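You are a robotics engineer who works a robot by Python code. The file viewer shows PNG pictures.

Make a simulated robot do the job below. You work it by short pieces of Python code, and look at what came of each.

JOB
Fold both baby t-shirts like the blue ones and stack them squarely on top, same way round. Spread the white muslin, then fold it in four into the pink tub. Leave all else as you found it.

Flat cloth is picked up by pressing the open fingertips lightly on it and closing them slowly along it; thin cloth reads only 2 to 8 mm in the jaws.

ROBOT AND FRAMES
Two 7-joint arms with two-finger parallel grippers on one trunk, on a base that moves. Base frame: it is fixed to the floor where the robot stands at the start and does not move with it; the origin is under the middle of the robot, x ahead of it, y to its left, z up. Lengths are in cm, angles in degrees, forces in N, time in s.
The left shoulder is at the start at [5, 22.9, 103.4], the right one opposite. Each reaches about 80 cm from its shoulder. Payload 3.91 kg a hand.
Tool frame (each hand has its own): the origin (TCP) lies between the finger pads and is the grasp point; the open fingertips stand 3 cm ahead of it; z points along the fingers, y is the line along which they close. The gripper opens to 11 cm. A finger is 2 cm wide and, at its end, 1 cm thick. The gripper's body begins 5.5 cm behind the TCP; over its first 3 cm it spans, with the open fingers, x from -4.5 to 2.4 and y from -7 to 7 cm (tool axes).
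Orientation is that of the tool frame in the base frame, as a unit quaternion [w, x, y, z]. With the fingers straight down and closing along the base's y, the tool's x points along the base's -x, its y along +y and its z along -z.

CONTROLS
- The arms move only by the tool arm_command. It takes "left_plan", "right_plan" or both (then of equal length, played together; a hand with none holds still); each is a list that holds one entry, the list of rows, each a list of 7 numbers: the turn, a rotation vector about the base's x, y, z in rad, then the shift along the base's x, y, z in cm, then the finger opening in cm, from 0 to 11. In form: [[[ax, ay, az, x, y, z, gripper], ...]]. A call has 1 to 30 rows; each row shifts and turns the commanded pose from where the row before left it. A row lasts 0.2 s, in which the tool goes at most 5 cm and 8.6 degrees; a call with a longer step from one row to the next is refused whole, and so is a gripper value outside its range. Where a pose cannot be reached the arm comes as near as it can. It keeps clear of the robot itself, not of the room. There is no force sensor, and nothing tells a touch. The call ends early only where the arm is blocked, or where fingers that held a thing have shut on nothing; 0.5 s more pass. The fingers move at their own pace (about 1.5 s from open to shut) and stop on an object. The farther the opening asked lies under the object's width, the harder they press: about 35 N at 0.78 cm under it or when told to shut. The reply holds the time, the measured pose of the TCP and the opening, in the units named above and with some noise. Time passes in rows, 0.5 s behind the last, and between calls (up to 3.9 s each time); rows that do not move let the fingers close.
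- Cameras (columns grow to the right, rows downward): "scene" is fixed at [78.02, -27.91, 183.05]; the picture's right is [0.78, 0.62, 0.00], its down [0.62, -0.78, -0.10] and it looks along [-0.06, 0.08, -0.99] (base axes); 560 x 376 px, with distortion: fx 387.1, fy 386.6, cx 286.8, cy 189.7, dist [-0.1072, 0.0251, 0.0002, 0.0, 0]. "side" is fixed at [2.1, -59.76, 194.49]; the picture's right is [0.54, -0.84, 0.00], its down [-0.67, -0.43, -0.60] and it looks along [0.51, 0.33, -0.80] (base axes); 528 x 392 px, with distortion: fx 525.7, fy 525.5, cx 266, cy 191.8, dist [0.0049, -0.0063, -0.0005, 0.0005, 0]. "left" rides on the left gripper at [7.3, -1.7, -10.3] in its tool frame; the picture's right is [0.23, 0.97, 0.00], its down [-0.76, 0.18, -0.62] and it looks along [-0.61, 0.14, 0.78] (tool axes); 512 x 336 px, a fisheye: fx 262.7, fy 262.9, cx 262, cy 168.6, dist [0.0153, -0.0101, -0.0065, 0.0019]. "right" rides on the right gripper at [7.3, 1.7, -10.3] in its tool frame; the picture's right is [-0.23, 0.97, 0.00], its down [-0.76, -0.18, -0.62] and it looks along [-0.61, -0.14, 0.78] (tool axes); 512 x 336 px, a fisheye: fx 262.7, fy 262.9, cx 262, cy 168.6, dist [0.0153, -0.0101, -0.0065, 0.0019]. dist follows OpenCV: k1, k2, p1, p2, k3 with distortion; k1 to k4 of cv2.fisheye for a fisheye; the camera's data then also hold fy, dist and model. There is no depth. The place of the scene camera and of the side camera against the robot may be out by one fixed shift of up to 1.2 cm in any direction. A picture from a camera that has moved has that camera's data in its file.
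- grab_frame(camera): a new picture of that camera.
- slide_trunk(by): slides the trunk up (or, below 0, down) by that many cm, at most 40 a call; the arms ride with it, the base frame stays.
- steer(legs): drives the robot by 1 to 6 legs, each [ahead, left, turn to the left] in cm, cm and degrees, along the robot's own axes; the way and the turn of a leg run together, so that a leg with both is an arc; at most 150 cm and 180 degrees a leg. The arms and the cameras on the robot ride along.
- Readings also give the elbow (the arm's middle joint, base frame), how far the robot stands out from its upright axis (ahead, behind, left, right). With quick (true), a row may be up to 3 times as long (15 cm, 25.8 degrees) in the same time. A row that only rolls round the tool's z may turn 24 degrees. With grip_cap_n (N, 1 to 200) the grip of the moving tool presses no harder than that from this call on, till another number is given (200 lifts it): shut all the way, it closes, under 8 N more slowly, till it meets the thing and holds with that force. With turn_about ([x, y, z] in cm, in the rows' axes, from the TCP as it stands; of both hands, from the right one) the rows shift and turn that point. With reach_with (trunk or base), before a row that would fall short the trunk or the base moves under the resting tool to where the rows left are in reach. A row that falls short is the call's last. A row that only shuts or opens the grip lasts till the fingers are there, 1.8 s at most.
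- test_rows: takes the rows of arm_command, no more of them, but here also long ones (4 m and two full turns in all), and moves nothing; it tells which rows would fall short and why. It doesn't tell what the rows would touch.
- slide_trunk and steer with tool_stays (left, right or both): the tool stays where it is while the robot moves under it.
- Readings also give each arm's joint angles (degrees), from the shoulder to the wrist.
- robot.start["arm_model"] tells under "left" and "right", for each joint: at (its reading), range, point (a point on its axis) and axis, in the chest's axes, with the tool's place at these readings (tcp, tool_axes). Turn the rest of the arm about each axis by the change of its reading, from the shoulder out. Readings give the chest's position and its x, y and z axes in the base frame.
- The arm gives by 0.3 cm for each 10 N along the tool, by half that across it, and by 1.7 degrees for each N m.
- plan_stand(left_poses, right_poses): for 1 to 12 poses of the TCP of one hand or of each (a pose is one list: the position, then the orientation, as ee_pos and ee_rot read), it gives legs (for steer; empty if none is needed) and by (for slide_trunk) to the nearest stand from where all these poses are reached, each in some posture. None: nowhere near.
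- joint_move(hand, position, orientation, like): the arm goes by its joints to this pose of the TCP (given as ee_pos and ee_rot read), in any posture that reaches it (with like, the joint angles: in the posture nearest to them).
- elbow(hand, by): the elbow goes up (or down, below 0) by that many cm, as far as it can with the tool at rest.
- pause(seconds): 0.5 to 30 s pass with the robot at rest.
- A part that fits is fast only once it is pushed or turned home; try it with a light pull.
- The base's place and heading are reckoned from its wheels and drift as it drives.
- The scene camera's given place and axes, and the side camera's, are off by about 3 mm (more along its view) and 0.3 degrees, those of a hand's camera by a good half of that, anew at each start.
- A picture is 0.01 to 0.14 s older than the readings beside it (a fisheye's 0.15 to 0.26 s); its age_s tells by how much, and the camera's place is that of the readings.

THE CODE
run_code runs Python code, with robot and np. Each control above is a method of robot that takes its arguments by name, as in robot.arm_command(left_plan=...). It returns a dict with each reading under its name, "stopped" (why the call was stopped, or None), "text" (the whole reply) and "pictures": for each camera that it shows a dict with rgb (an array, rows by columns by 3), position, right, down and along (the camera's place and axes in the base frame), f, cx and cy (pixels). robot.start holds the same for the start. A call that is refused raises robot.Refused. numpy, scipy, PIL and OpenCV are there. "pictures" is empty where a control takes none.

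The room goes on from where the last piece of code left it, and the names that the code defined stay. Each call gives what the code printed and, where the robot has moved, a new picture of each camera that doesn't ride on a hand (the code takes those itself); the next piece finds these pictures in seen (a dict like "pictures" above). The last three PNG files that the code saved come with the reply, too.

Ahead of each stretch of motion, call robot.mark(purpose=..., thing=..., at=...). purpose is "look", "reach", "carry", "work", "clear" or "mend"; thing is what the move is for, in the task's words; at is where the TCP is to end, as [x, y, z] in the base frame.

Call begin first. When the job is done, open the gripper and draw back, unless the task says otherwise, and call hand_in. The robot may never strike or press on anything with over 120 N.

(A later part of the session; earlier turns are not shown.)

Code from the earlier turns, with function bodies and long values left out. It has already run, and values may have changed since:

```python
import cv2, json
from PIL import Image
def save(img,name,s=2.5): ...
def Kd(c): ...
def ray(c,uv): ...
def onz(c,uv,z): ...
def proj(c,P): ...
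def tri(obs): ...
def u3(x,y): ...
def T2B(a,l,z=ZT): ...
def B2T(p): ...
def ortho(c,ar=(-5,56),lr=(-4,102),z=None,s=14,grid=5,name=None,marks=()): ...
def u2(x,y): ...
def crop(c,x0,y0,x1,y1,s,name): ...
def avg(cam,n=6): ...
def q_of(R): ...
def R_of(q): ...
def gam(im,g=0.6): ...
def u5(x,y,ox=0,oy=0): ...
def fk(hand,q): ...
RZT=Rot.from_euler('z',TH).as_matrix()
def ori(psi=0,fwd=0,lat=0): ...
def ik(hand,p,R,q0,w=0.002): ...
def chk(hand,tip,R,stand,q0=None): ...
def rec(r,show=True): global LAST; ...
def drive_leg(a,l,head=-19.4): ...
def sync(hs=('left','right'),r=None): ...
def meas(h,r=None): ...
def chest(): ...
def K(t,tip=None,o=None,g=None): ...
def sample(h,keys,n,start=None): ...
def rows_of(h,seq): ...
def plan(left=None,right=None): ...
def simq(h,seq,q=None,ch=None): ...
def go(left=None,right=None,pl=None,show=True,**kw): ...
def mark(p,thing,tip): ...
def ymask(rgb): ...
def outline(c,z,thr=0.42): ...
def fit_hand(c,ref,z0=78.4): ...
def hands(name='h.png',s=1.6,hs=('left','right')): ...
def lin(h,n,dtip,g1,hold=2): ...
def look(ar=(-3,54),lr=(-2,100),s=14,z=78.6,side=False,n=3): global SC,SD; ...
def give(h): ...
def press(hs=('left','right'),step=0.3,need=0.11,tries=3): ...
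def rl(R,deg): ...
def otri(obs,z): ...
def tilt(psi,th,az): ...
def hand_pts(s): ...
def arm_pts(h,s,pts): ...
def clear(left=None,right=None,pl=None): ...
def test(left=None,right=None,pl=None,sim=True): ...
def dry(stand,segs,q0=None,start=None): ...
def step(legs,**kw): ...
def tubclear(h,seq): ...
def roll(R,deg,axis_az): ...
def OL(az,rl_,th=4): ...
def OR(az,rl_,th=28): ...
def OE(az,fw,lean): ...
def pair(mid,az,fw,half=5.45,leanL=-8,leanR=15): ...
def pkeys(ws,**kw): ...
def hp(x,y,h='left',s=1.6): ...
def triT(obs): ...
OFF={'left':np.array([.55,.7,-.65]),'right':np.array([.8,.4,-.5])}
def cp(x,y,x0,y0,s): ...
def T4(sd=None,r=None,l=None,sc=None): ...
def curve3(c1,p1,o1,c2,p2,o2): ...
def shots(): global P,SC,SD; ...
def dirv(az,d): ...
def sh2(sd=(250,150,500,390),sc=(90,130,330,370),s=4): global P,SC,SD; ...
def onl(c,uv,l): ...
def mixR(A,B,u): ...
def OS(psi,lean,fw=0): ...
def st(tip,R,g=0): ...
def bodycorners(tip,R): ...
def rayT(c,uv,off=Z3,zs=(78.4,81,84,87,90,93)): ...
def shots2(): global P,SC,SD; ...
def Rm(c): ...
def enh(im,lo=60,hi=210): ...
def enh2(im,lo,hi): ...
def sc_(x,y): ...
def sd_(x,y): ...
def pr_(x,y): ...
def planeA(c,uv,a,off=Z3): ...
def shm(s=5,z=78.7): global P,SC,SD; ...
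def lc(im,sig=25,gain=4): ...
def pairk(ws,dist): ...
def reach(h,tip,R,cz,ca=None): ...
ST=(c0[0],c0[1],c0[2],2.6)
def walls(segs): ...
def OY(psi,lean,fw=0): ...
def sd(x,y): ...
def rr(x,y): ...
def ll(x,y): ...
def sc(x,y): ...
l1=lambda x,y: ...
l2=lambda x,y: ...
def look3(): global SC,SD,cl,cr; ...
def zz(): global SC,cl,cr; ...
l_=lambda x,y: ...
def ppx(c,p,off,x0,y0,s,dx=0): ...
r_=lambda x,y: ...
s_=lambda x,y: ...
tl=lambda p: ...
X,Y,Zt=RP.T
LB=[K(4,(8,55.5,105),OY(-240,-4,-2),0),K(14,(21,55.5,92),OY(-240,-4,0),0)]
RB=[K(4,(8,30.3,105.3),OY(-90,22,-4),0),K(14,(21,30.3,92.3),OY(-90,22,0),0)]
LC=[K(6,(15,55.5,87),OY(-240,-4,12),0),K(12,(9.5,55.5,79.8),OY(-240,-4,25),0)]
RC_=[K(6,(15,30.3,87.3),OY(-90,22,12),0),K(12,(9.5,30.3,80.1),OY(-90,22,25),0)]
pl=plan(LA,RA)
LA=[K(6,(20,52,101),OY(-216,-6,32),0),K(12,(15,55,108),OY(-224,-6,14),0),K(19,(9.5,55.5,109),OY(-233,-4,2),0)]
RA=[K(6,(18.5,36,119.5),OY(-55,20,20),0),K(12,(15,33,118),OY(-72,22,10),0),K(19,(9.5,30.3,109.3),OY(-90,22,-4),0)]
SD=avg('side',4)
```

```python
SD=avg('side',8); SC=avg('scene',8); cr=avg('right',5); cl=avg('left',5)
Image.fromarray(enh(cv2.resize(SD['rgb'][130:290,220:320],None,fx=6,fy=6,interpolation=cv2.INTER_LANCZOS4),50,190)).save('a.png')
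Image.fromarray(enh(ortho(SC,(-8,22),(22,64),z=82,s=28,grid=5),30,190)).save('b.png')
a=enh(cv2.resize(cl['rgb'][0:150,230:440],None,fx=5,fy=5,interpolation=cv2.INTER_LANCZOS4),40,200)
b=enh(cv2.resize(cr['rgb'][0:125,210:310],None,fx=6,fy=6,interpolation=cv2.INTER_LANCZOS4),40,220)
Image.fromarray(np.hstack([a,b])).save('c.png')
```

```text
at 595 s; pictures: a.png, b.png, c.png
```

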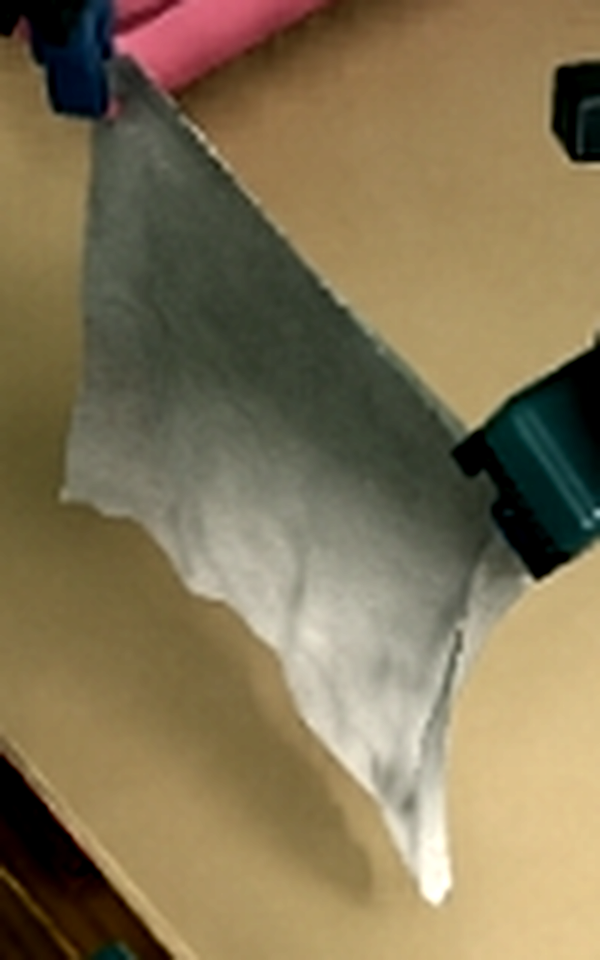

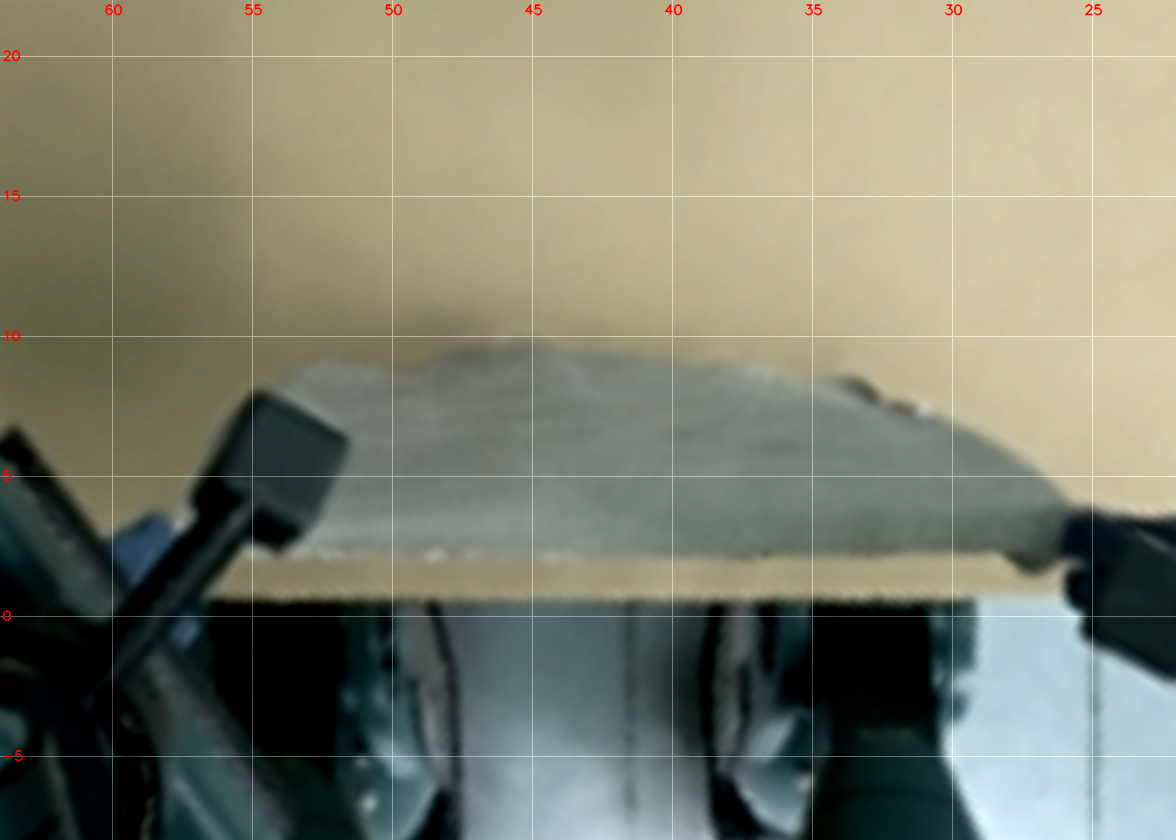

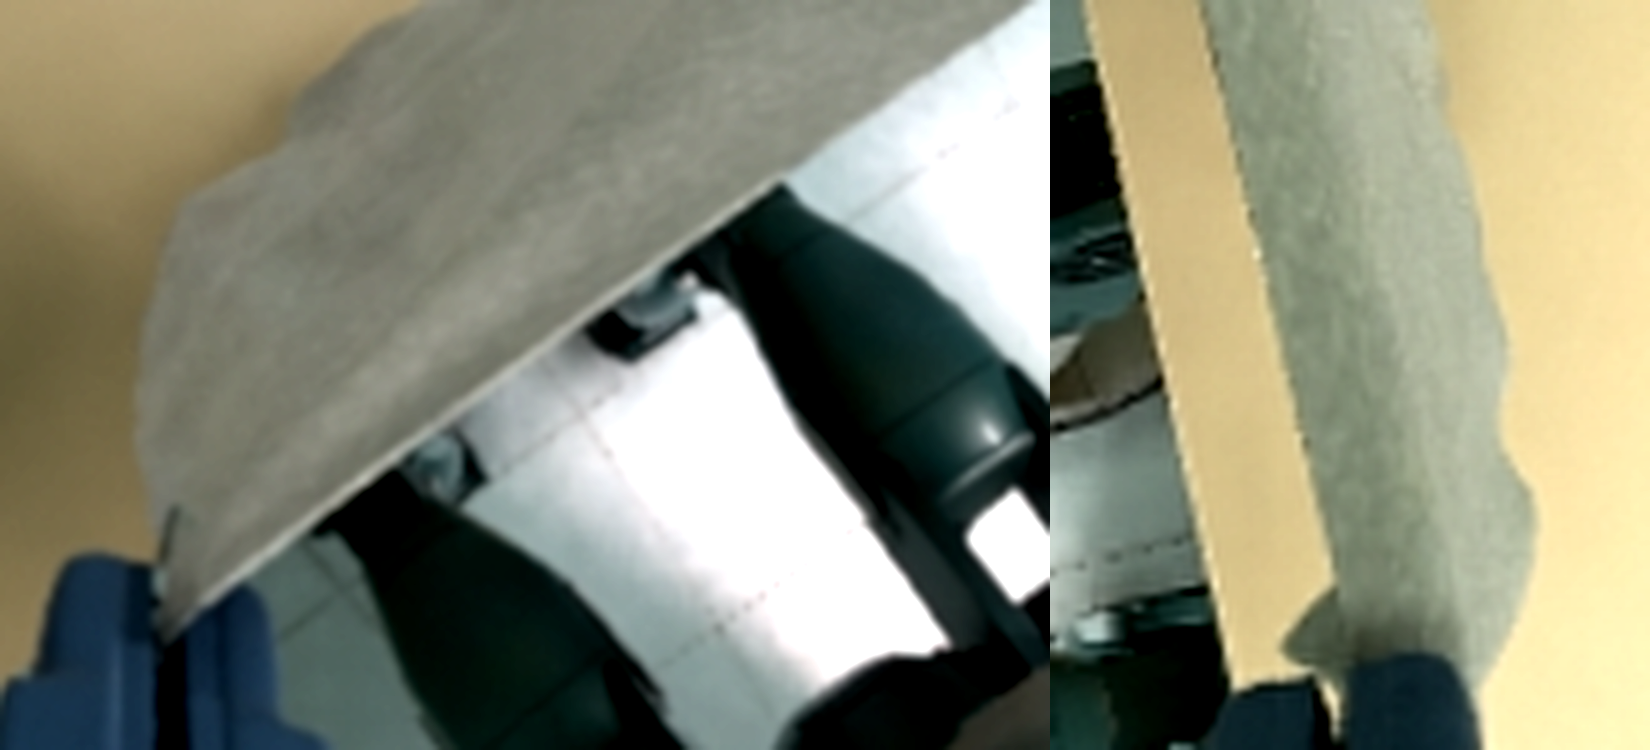

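```python
Lk=[K(7,(9,55.3,107.8),OY(-233,-4,2),0)]
Rk=[K(7,(9,31.0,108.2),OY(-90,55,0),0)]
test(Lk,Rk)
mark('mend','white muslin',(9,55.3,107.8))
go(Lk,Rk)
def hang():
    global SD,SC,cr,cl
    SD=avg('side',6); SC=avg('scene',6); cr=avg('right',3); cl=avg('left',3)
    Image.fromarray(enh(cv2.resize(SD['rgb'][130:300,210:340],None,fx=6,fy=6,interpolation=cv2.INTER_LANCZOS4),50,200)).save('a.png')
    Image.fromarray(enh(ortho(SC,(-4,30),(22,64),z=79,s=28,grid=5),30,200)).save('b.png')
    save(np.hstack([cl['rgb'],cr['rgb']]),'h.png',1.6)
hang()
```

```text
left rows 7 max step 0.23 max turn 0.0
  ik err 0.0 end q [ 117.   39.  -85.  115.  118.  -96. -157.] elbow l range 85 85 end elbow [ -0.  85. 123.]
right rows 7 max step 0.38 max turn 4.7
  ik err 0.0 end q [117.  77. -99. 127. -39.  57. -45.] elbow l range -9 -5 end elbow [-10.  -9. 115.]
every row is in reach
clear: arms 15.7 (row 0), left wall 7.2, back wall 34.4, lowest body z 107.5
t 596.5 stop None base [26.72, -12.09, -16.8] out [42.0, 30.0, 47.0, 59.0] chest z 111.49
  left tip [  8.91  55.32 107.74] gap 0.15 q [117.2, 39.4, -84.7, 115.2, 117.8, -96.5, -156.3] elbow [ -0.  85. 123.]
  right tip [  8.99  31.03 108.2 ] gap 0.15 q [116.5, 77.1, -98.9, 126.6, -39.1, 57.2, -44.3] elbow [-10.  -9. 115.]
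   left meas-cmd [-0.09  0.02 -0.06] ang 0.3
   right meas-cmd [-0.01  0.03 -0.  ] ang 0.7
at 597 s; pictures: scene, side, a.png, b.png, h.png
```

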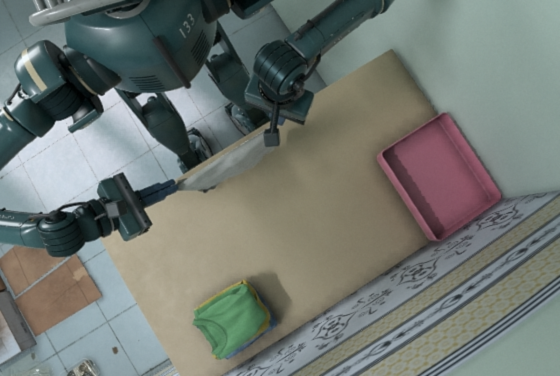

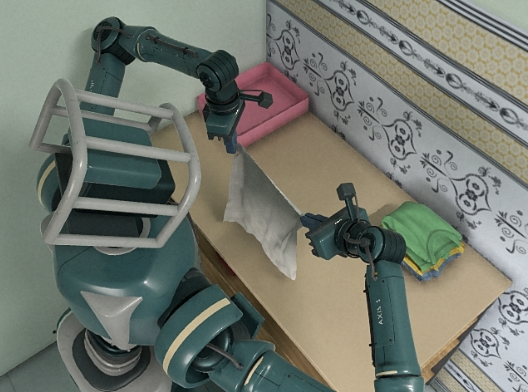

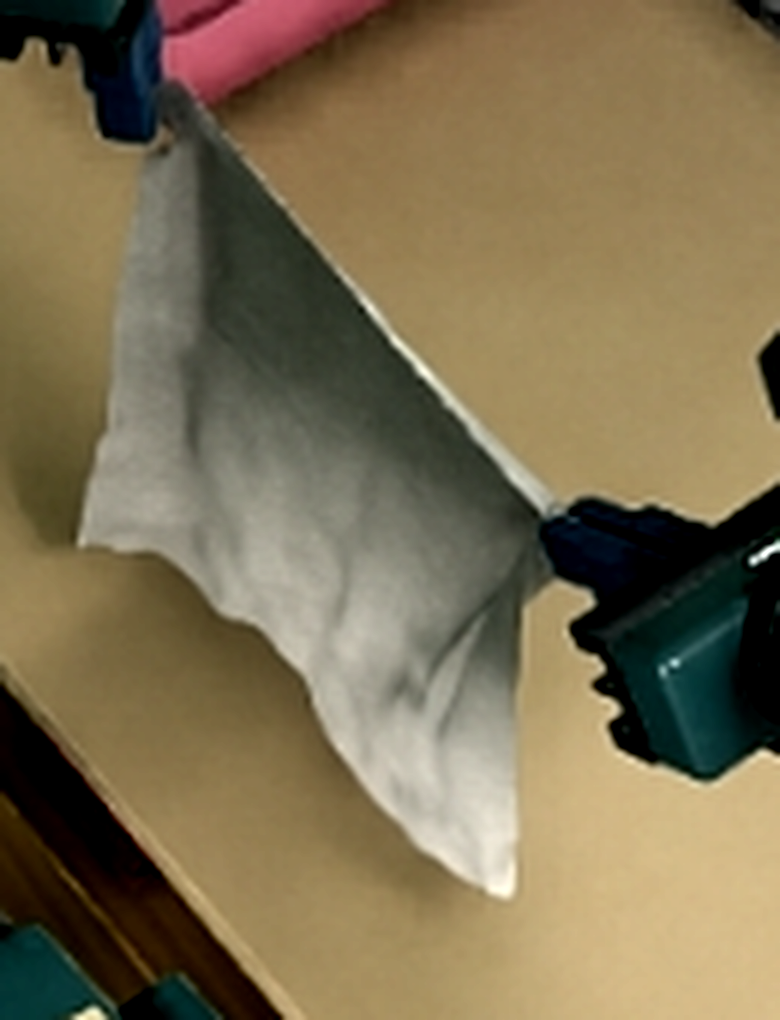

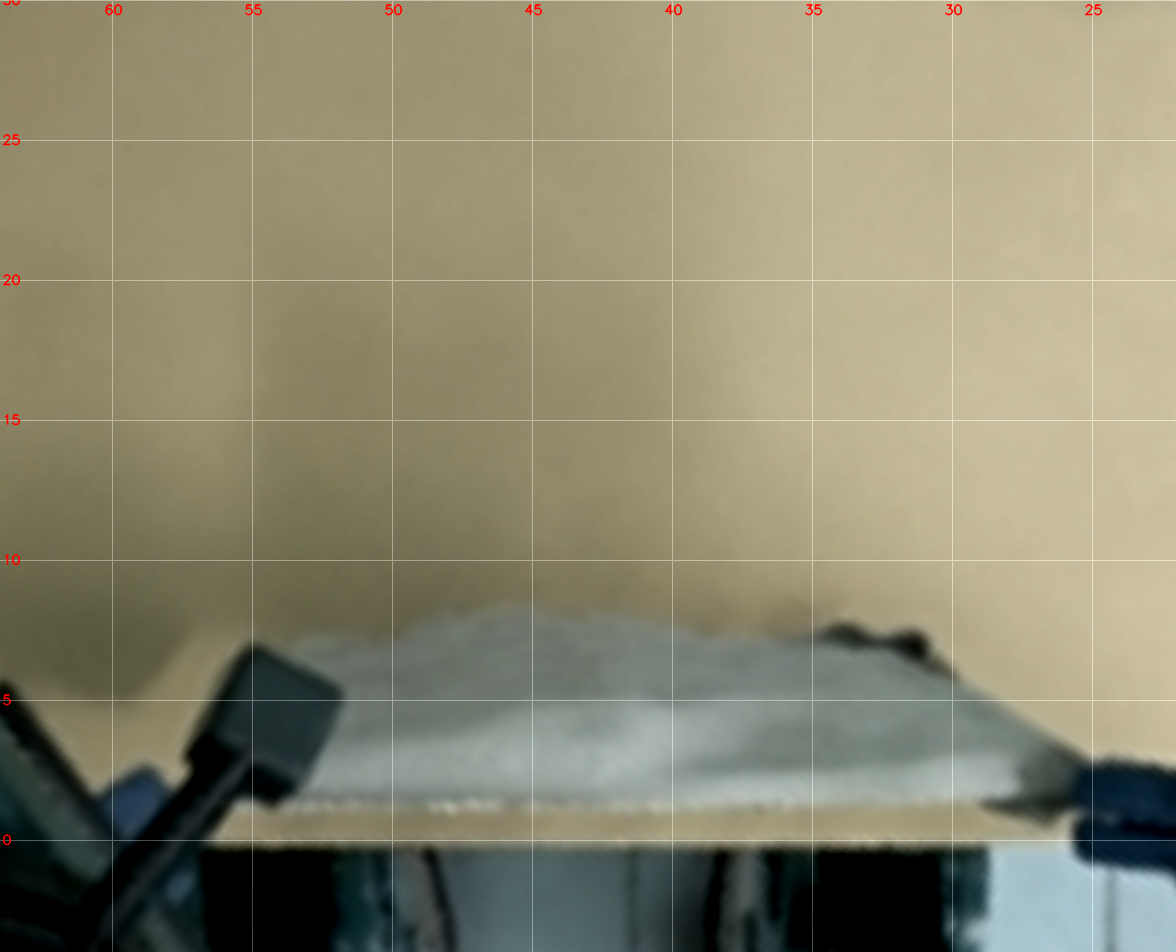

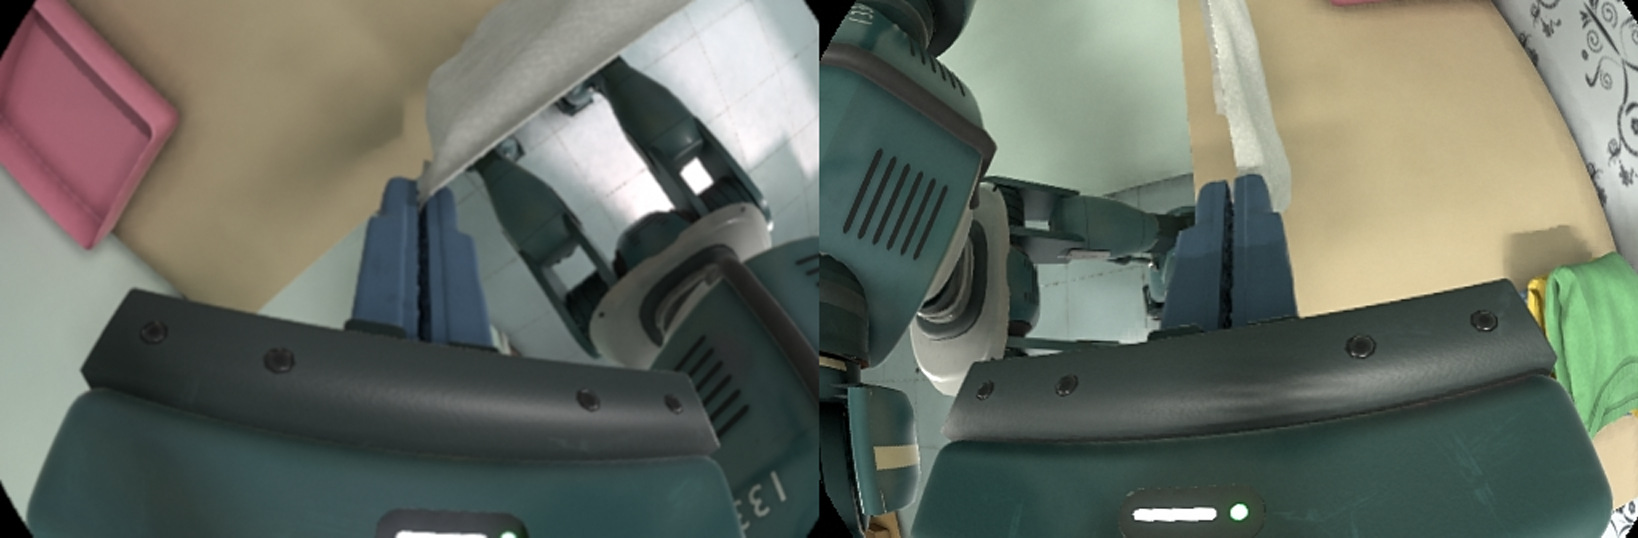

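```python
def onA(c,uv,a):
    v=RZT.T@ray(c,uv)[0]; o=B2T(c['position']); return (o+v*(a-o[0])/v[0]).round(1)
for nm,x,y in [('left grip',165,90),('left side top',150,150),('lower left',80,545),('bottom mid',305,685),('lowest right',510,895),('right side',520,600),('crease end',420,710),('right grip',545,520)]:
    uv=(210+x/6-.5,130+y/6-.5); print(nm,[onA(SD,uv,a).tolist() for a in (6,7.3,8.4)])
SDb=avg('side',16)
Image.fromarray(enh(cv2.resize(SDb['rgb'][205:290,255:315],None,fx=12,fy=12,interpolation=cv2.INTER_LANCZOS4),70,200)).save('a.png')
```

```text
left grip [[6.0, 49.1, 116.3], [7.3, 51.0, 113.7], [8.4, 52.7, 111.5]]
left side top [[6.0, 50.2, 112.2], [7.3, 52.3, 109.5], [8.4, 54.0, 107.2]]
lower left [[6.0, 58.3, 78.5], [7.3, 60.6, 74.6], [8.4, 62.5, 71.4]]
bottom mid [[6.0, 41.8, 87.8], [7.3, 43.5, 84.3], [8.4, 45.0, 81.3]]
lowest right [[6.0, 29.3, 89.0], [7.3, 30.6, 85.5], [8.4, 31.7, 82.5]]
right side [[6.0, 30.0, 108.2], [7.3, 31.4, 105.3], [8.4, 32.5, 102.9]]
crease end [[6.0, 34.8, 95.0], [7.3, 36.3, 91.7], [8.4, 37.6, 89.0]]
right grip [[6.0, 29.2, 113.7], [7.3, 30.5, 111.0], [8.4, 31.7, 108.8]]
at 597 s; pictures: a.png
```

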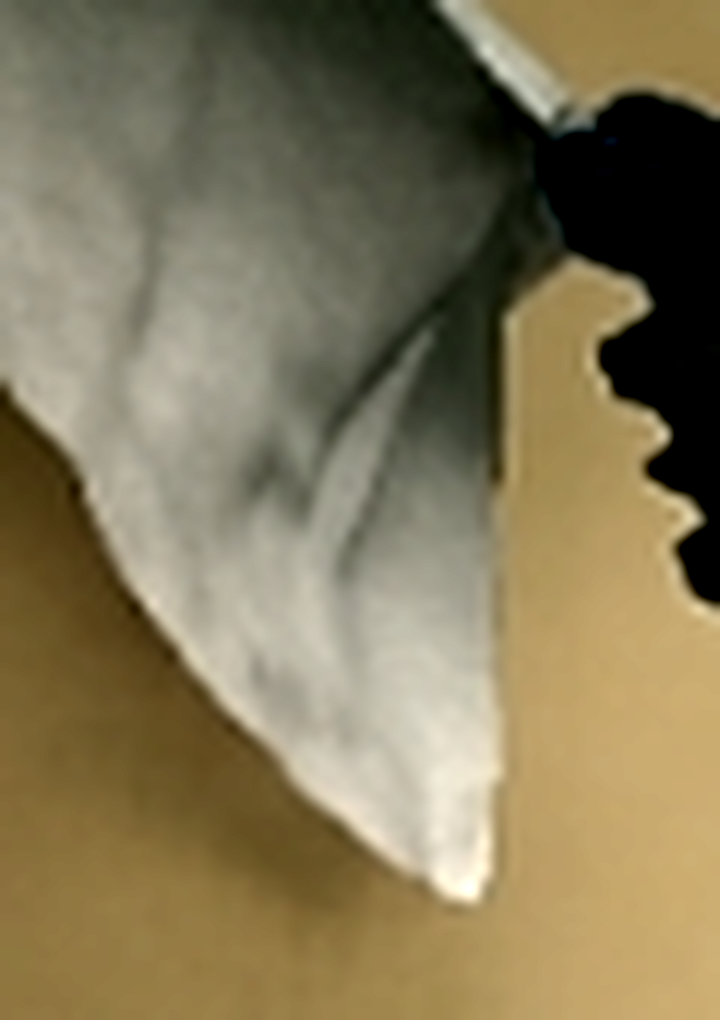

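```python
RLa=OY(-232,-4,2); RRa=OY(-90,52,0)
Lk=[K(5,(6.6,55.3,108.6),RLa,0),K(9,(7.6,55.3,106.0),RLa,0),K(16,(14.5,55.3,99.5),RLa,0),K(23,(21,55.3,93.0),OY(-228,-4,4),0)]
Rk=[K(5,(6.6,30.9,107.9),RRa,0),K(9,(7.6,30.9,105.2),RRa,0),K(16,(14.5,30.9,98.7),RRa,0),K(23,(21,30.9,92.2),RRa,0)]
test(Lk,Rk)
```

```text
left rows 23 max step 1.54 max turn 0.6
  ik err 0.0 end q [ 100.   34.  -97.  100.   97.  -82. -165.] elbow l range 83 86 end elbow [  4.  83. 116.]
right rows 23 max step 1.54 max turn 0.6
  ik err 0.0 end q [  94.   61. -106.  102.  -41.   48.  -71.] elbow l range -10 -5 end elbow [ -2.  -5. 112.]
every row is in reach
clear: arms 21.3 (row 0), left wall 6.6, back wall 22.9, lowest body z 94.4
at 597 s; pictures: scene, side
```

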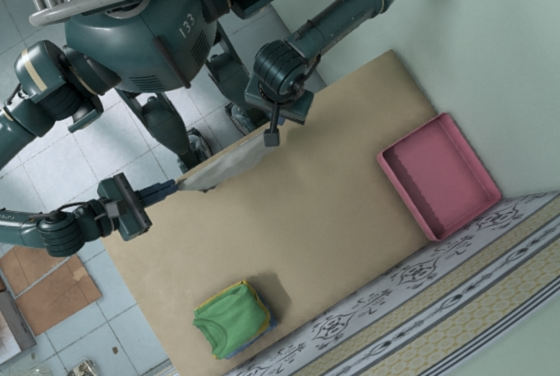

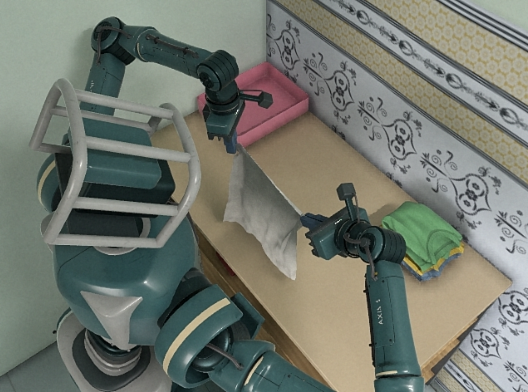

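```python
mark('work','white muslin',(21,55.3,93))
go(Lk,Rk)
def shm2(ar=(-2,32),lr=(22,66),z=78.7):
    global SC,SD,cl,cr
    SC=avg('scene',5); SD=avg('side',5); cl=avg('left',3); cr=avg('right',3)
    save(np.hstack([cl['rgb'],cr['rgb']]),'h.png',1.6)
    Image.fromarray(enh(ortho(SC,ar,lr,z=z,s=26),30,200)).save('b.png'); Image.fromarray(enh(ortho(SD,ar,lr,z=z,s=26),30,210)).save('c.png')
shm2()
```

```text
t 602.4 stop None base [26.72, -12.1, -16.8] out [54.0, 30.0, 45.0, 56.0] chest z 111.38
  left tip [20.9  55.27 92.93] gap 0.15 q [100.6, 33.9, -97.4, 100.0, 96.8, -81.5, -165.5] elbow [  4.  83. 116.]
  right tip [20.93 30.96 92.28] gap 0.15 q [95.7, 60.3, -107.4, 102.0, -40.1, 48.4, -70.5] elbow [ -1.  -5. 113.]
   left meas-cmd [-0.1  -0.03 -0.07] ang 0.2
   right meas-cmd [-0.07  0.06  0.08] ang 0.5
at 603 s; pictures: scene, side, h.png, b.png, c.png
```

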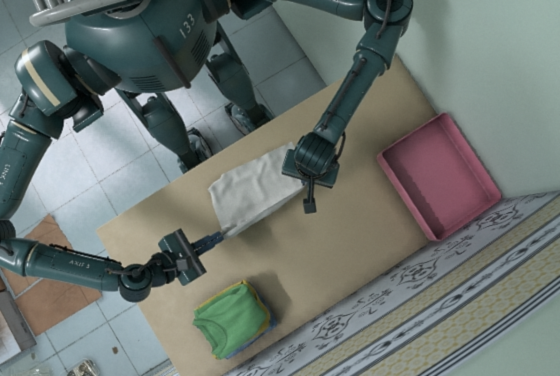

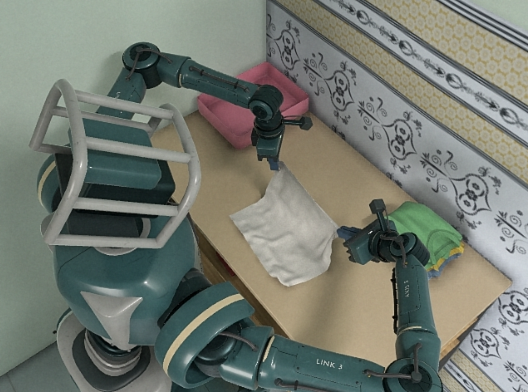

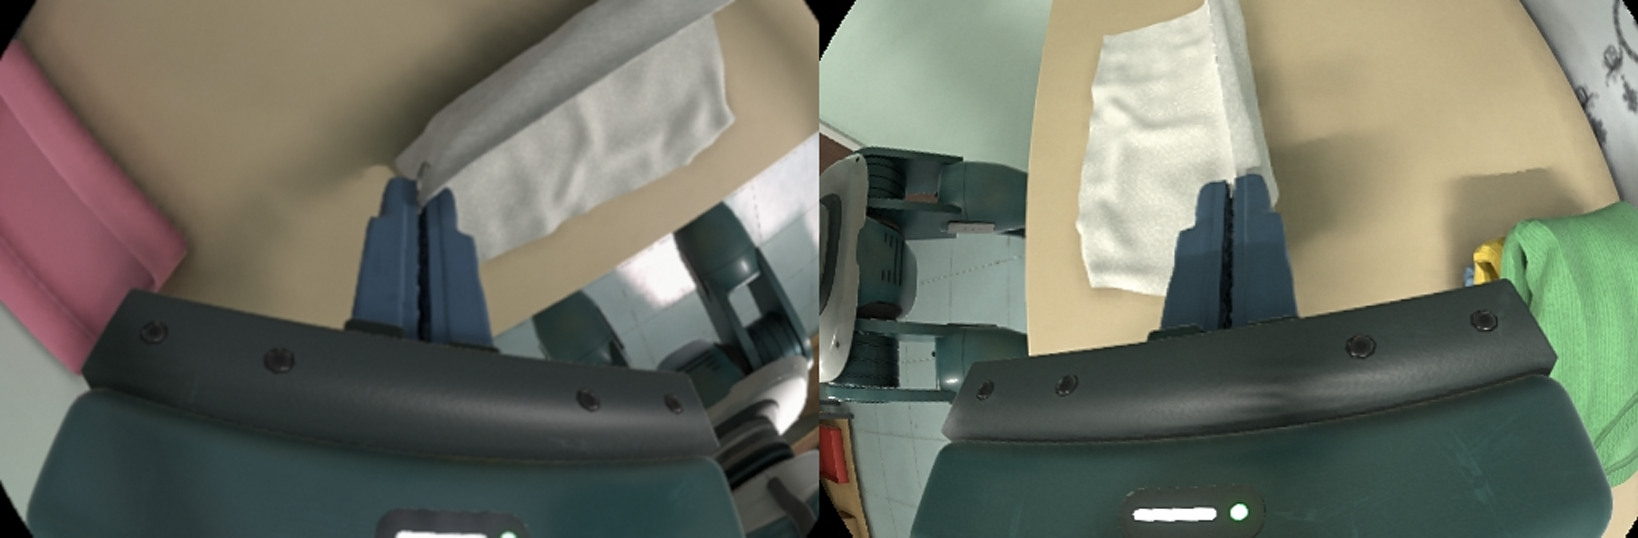

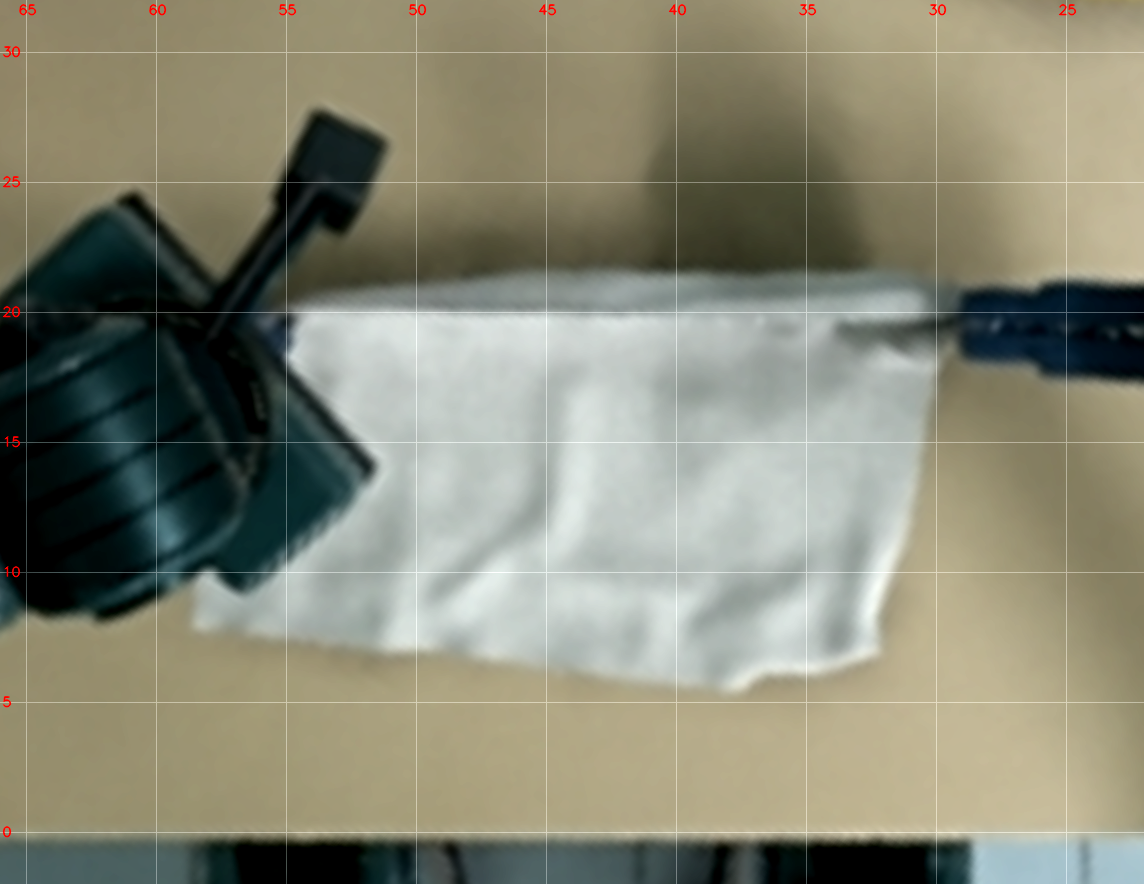

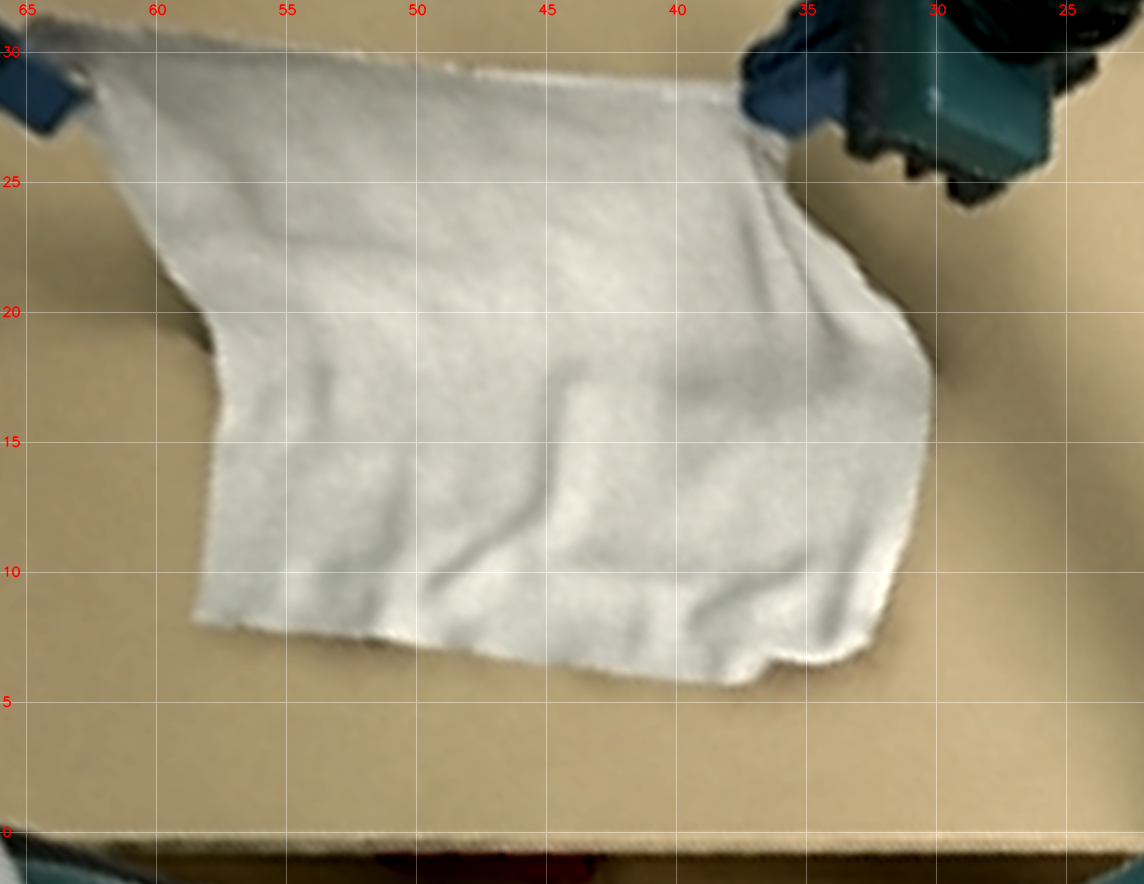

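```python
cl=avg('left',6); cr=avg('right',6)
A=ortho(cr,(2,22),(26,46),z=78.0,s=40,grid=2); B=ortho(cl,(2,22),(26,46),z=77.9,s=40,grid=2)
Image.fromarray(np.hstack([enh(B,40,200),enh(A,100,255)])).save('b.png')
Image.fromarray(enh(cv2.resize(cr['rgb'][100:200,150:240],None,fx=10,fy=10,interpolation=cv2.INTER_LANCZOS4),110,255)).save('a.png')
Image.fromarray(enh(cv2.resize(SD['rgb'][235:295,255:340],None,fx=12,fy=12,interpolation=cv2.INTER_LANCZOS4),70,220)).save('c.png')
```

```text
at 603 s; pictures: b.png, a.png, c.png
```

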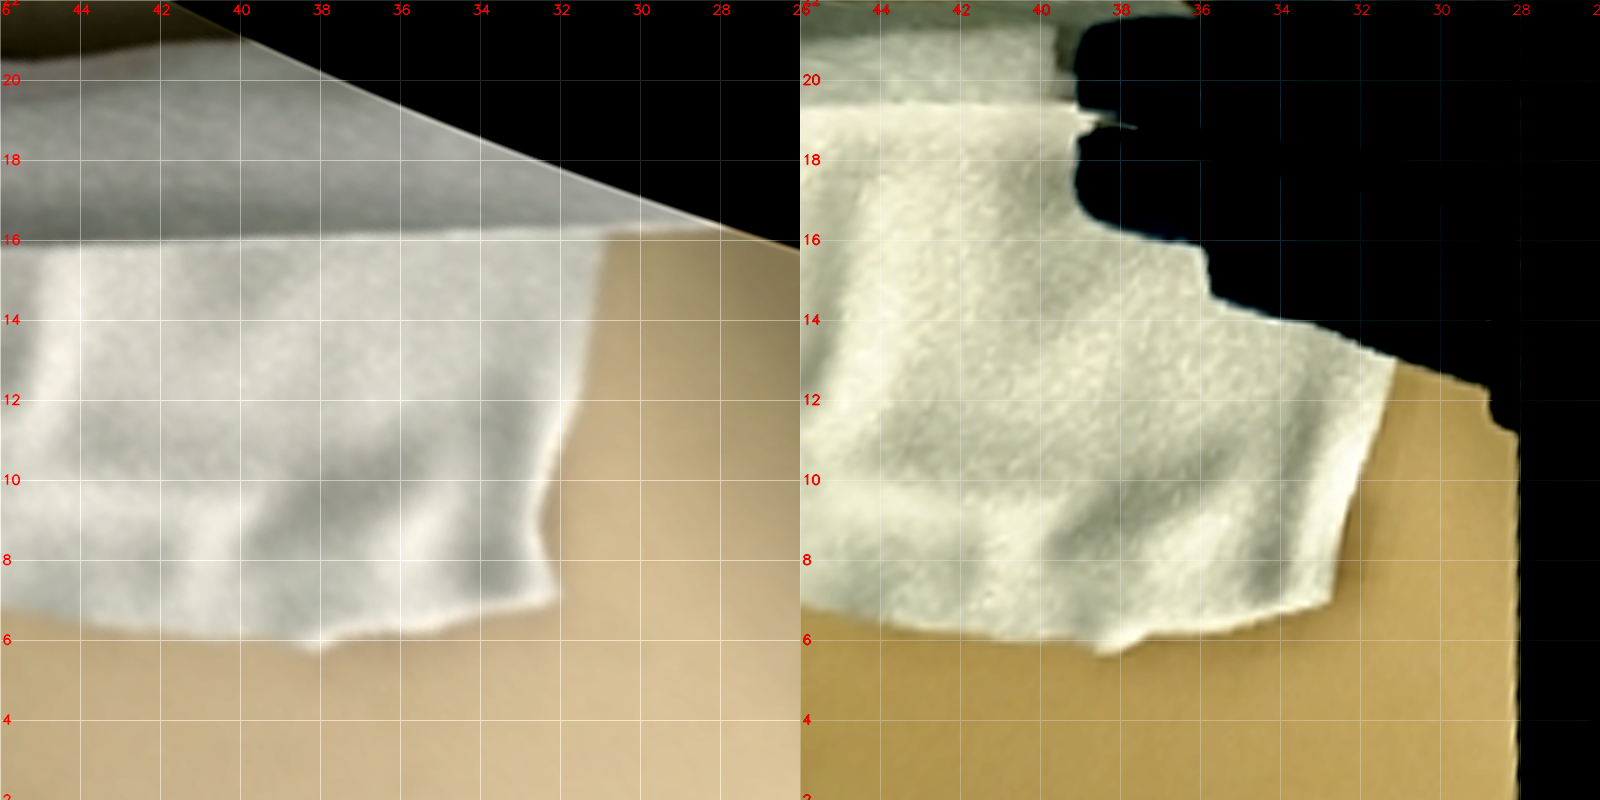

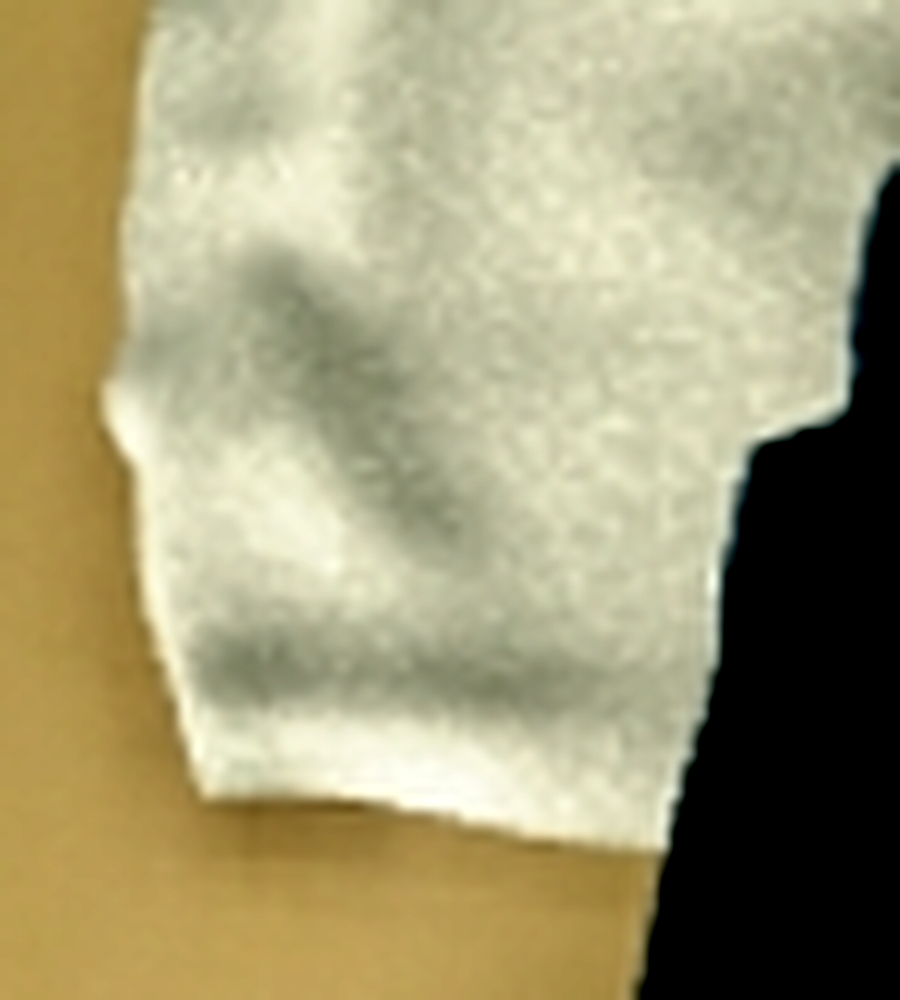

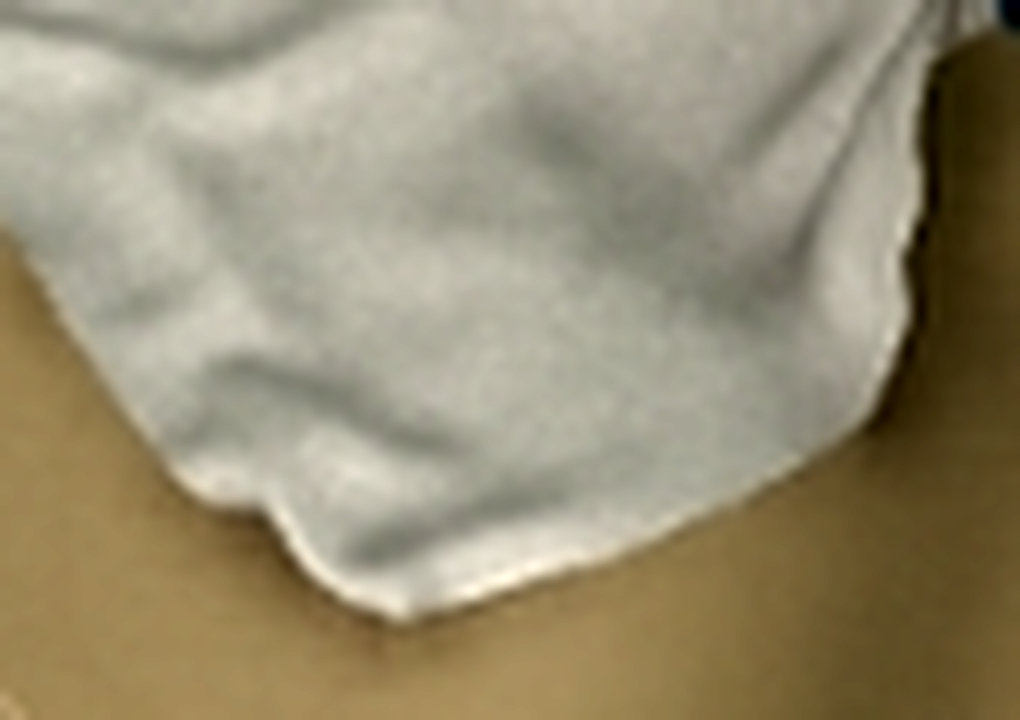

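```python
Lk=[K(4,(23.3,55.3,89.6),OY(-226,-4,6),0),K(10,(18,56.6,87.3),OY(-228,-4,14),0),K(16,(13.5,57.5,83.2),OY(-230,-4,22),0)]
Rk=[K(4,(21.7,31.0,89.8),OY(-93,48,4),0),K(10,(16.3,32.3,87.5),OY(-95,43,12),0),K(16,(11.8,33.2,83.4),OY(-95,38,20),0)]
test(Lk,Rk)
dry(ST,[(Lk,Rk),([K(6,(10.6,57.9,79.8),OY(-230,-4,28),0)],[K(6,(9,33.6,80.1),OY(-95,35,24),0)])]);
pl=plan(Lk,Rk); print([round(float(np.linalg.norm(a['tip']-b['tip'])),1) for a,b in zip(pl['left'],pl['right'])])
```

```text
left rows 16 max step 1.41 max turn 1.4
  ik err 0.0 end q [  91.   46. -109.  131.   56.  -71. -140.] elbow l range 82 88 end elbow [  0.  88. 111.]
right rows 16 max step 1.32 max turn 1.6
  ik err 0.0 end q [  95.   64. -123.  133. -121.   26.   -8.] elbow l range -6 -5 end elbow [ -3.  -6. 112.]
every row is in reach
clear: arms 18.8 (row 15), left wall 4.4, back wall 21.0, lowest body z 85.8
seg: arms 18.8(row 15) lwall 4.4 bwall 21.0 | left err 0.00 q [91, 46, -109, 131, 56, -71, -140] | right err 0.00 q [95, 64, -123, 133, -121, 26, -8]
seg: arms 17.9(row 5) lwall 4.0 bwall 35.9 | left err 0.00 q [84, 47, -114, 137, 36, -73, -130] | right err 0.00 q [80, 64, -117, 137, -149, 34, 8]
[24.4, 24.4, 24.4, 24.4, 24.3, 24.3, 24.3, 24.3, 24.4, 24.4, 24.4, 24.4, 24.4, 24.4, 24.4, 24.4]
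at 603 s; pictures: scene, side
```

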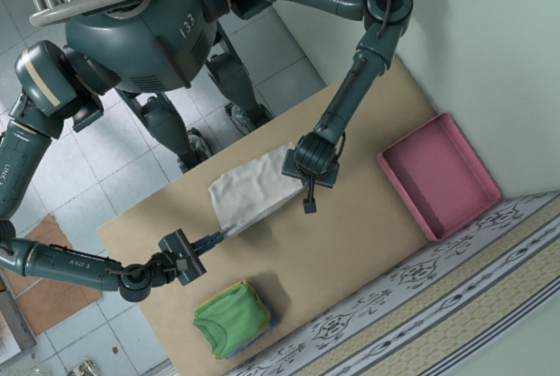

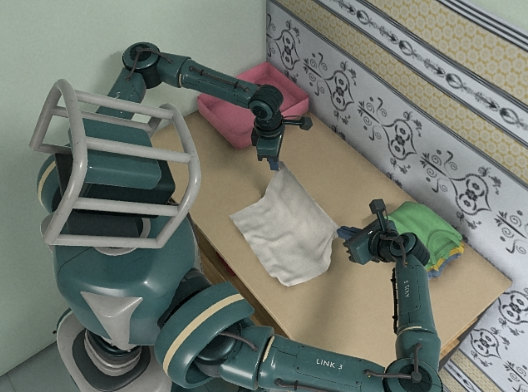

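```python
mark('work','white muslin',(13.5,57.5,83.2))
go(Lk,Rk)
shm2()
```

```text
t 606.2 stop None base [26.72, -12.1, -16.8] out [42.0, 30.0, 50.0, 57.0] chest z 111.77
  left tip [13.37 57.51 83.11] gap 0.15 q [91.3, 45.3, -110.1, 130.9, 55.1, -70.2, -139.5] elbow [  0.  87. 112.]
  right tip [11.71 33.24 83.56] gap 0.15 q [92.2, 64.5, -120.6, 132.8, -121.3, 27.1, -8.8] elbow [ -3.  -7. 111.]
   left meas-cmd [-0.13  0.01 -0.09] ang 0.2
   right meas-cmd [-0.09  0.04  0.16] ang 0.5
at 606 s; pictures: scene, side, h.png, b.png, c.png
```

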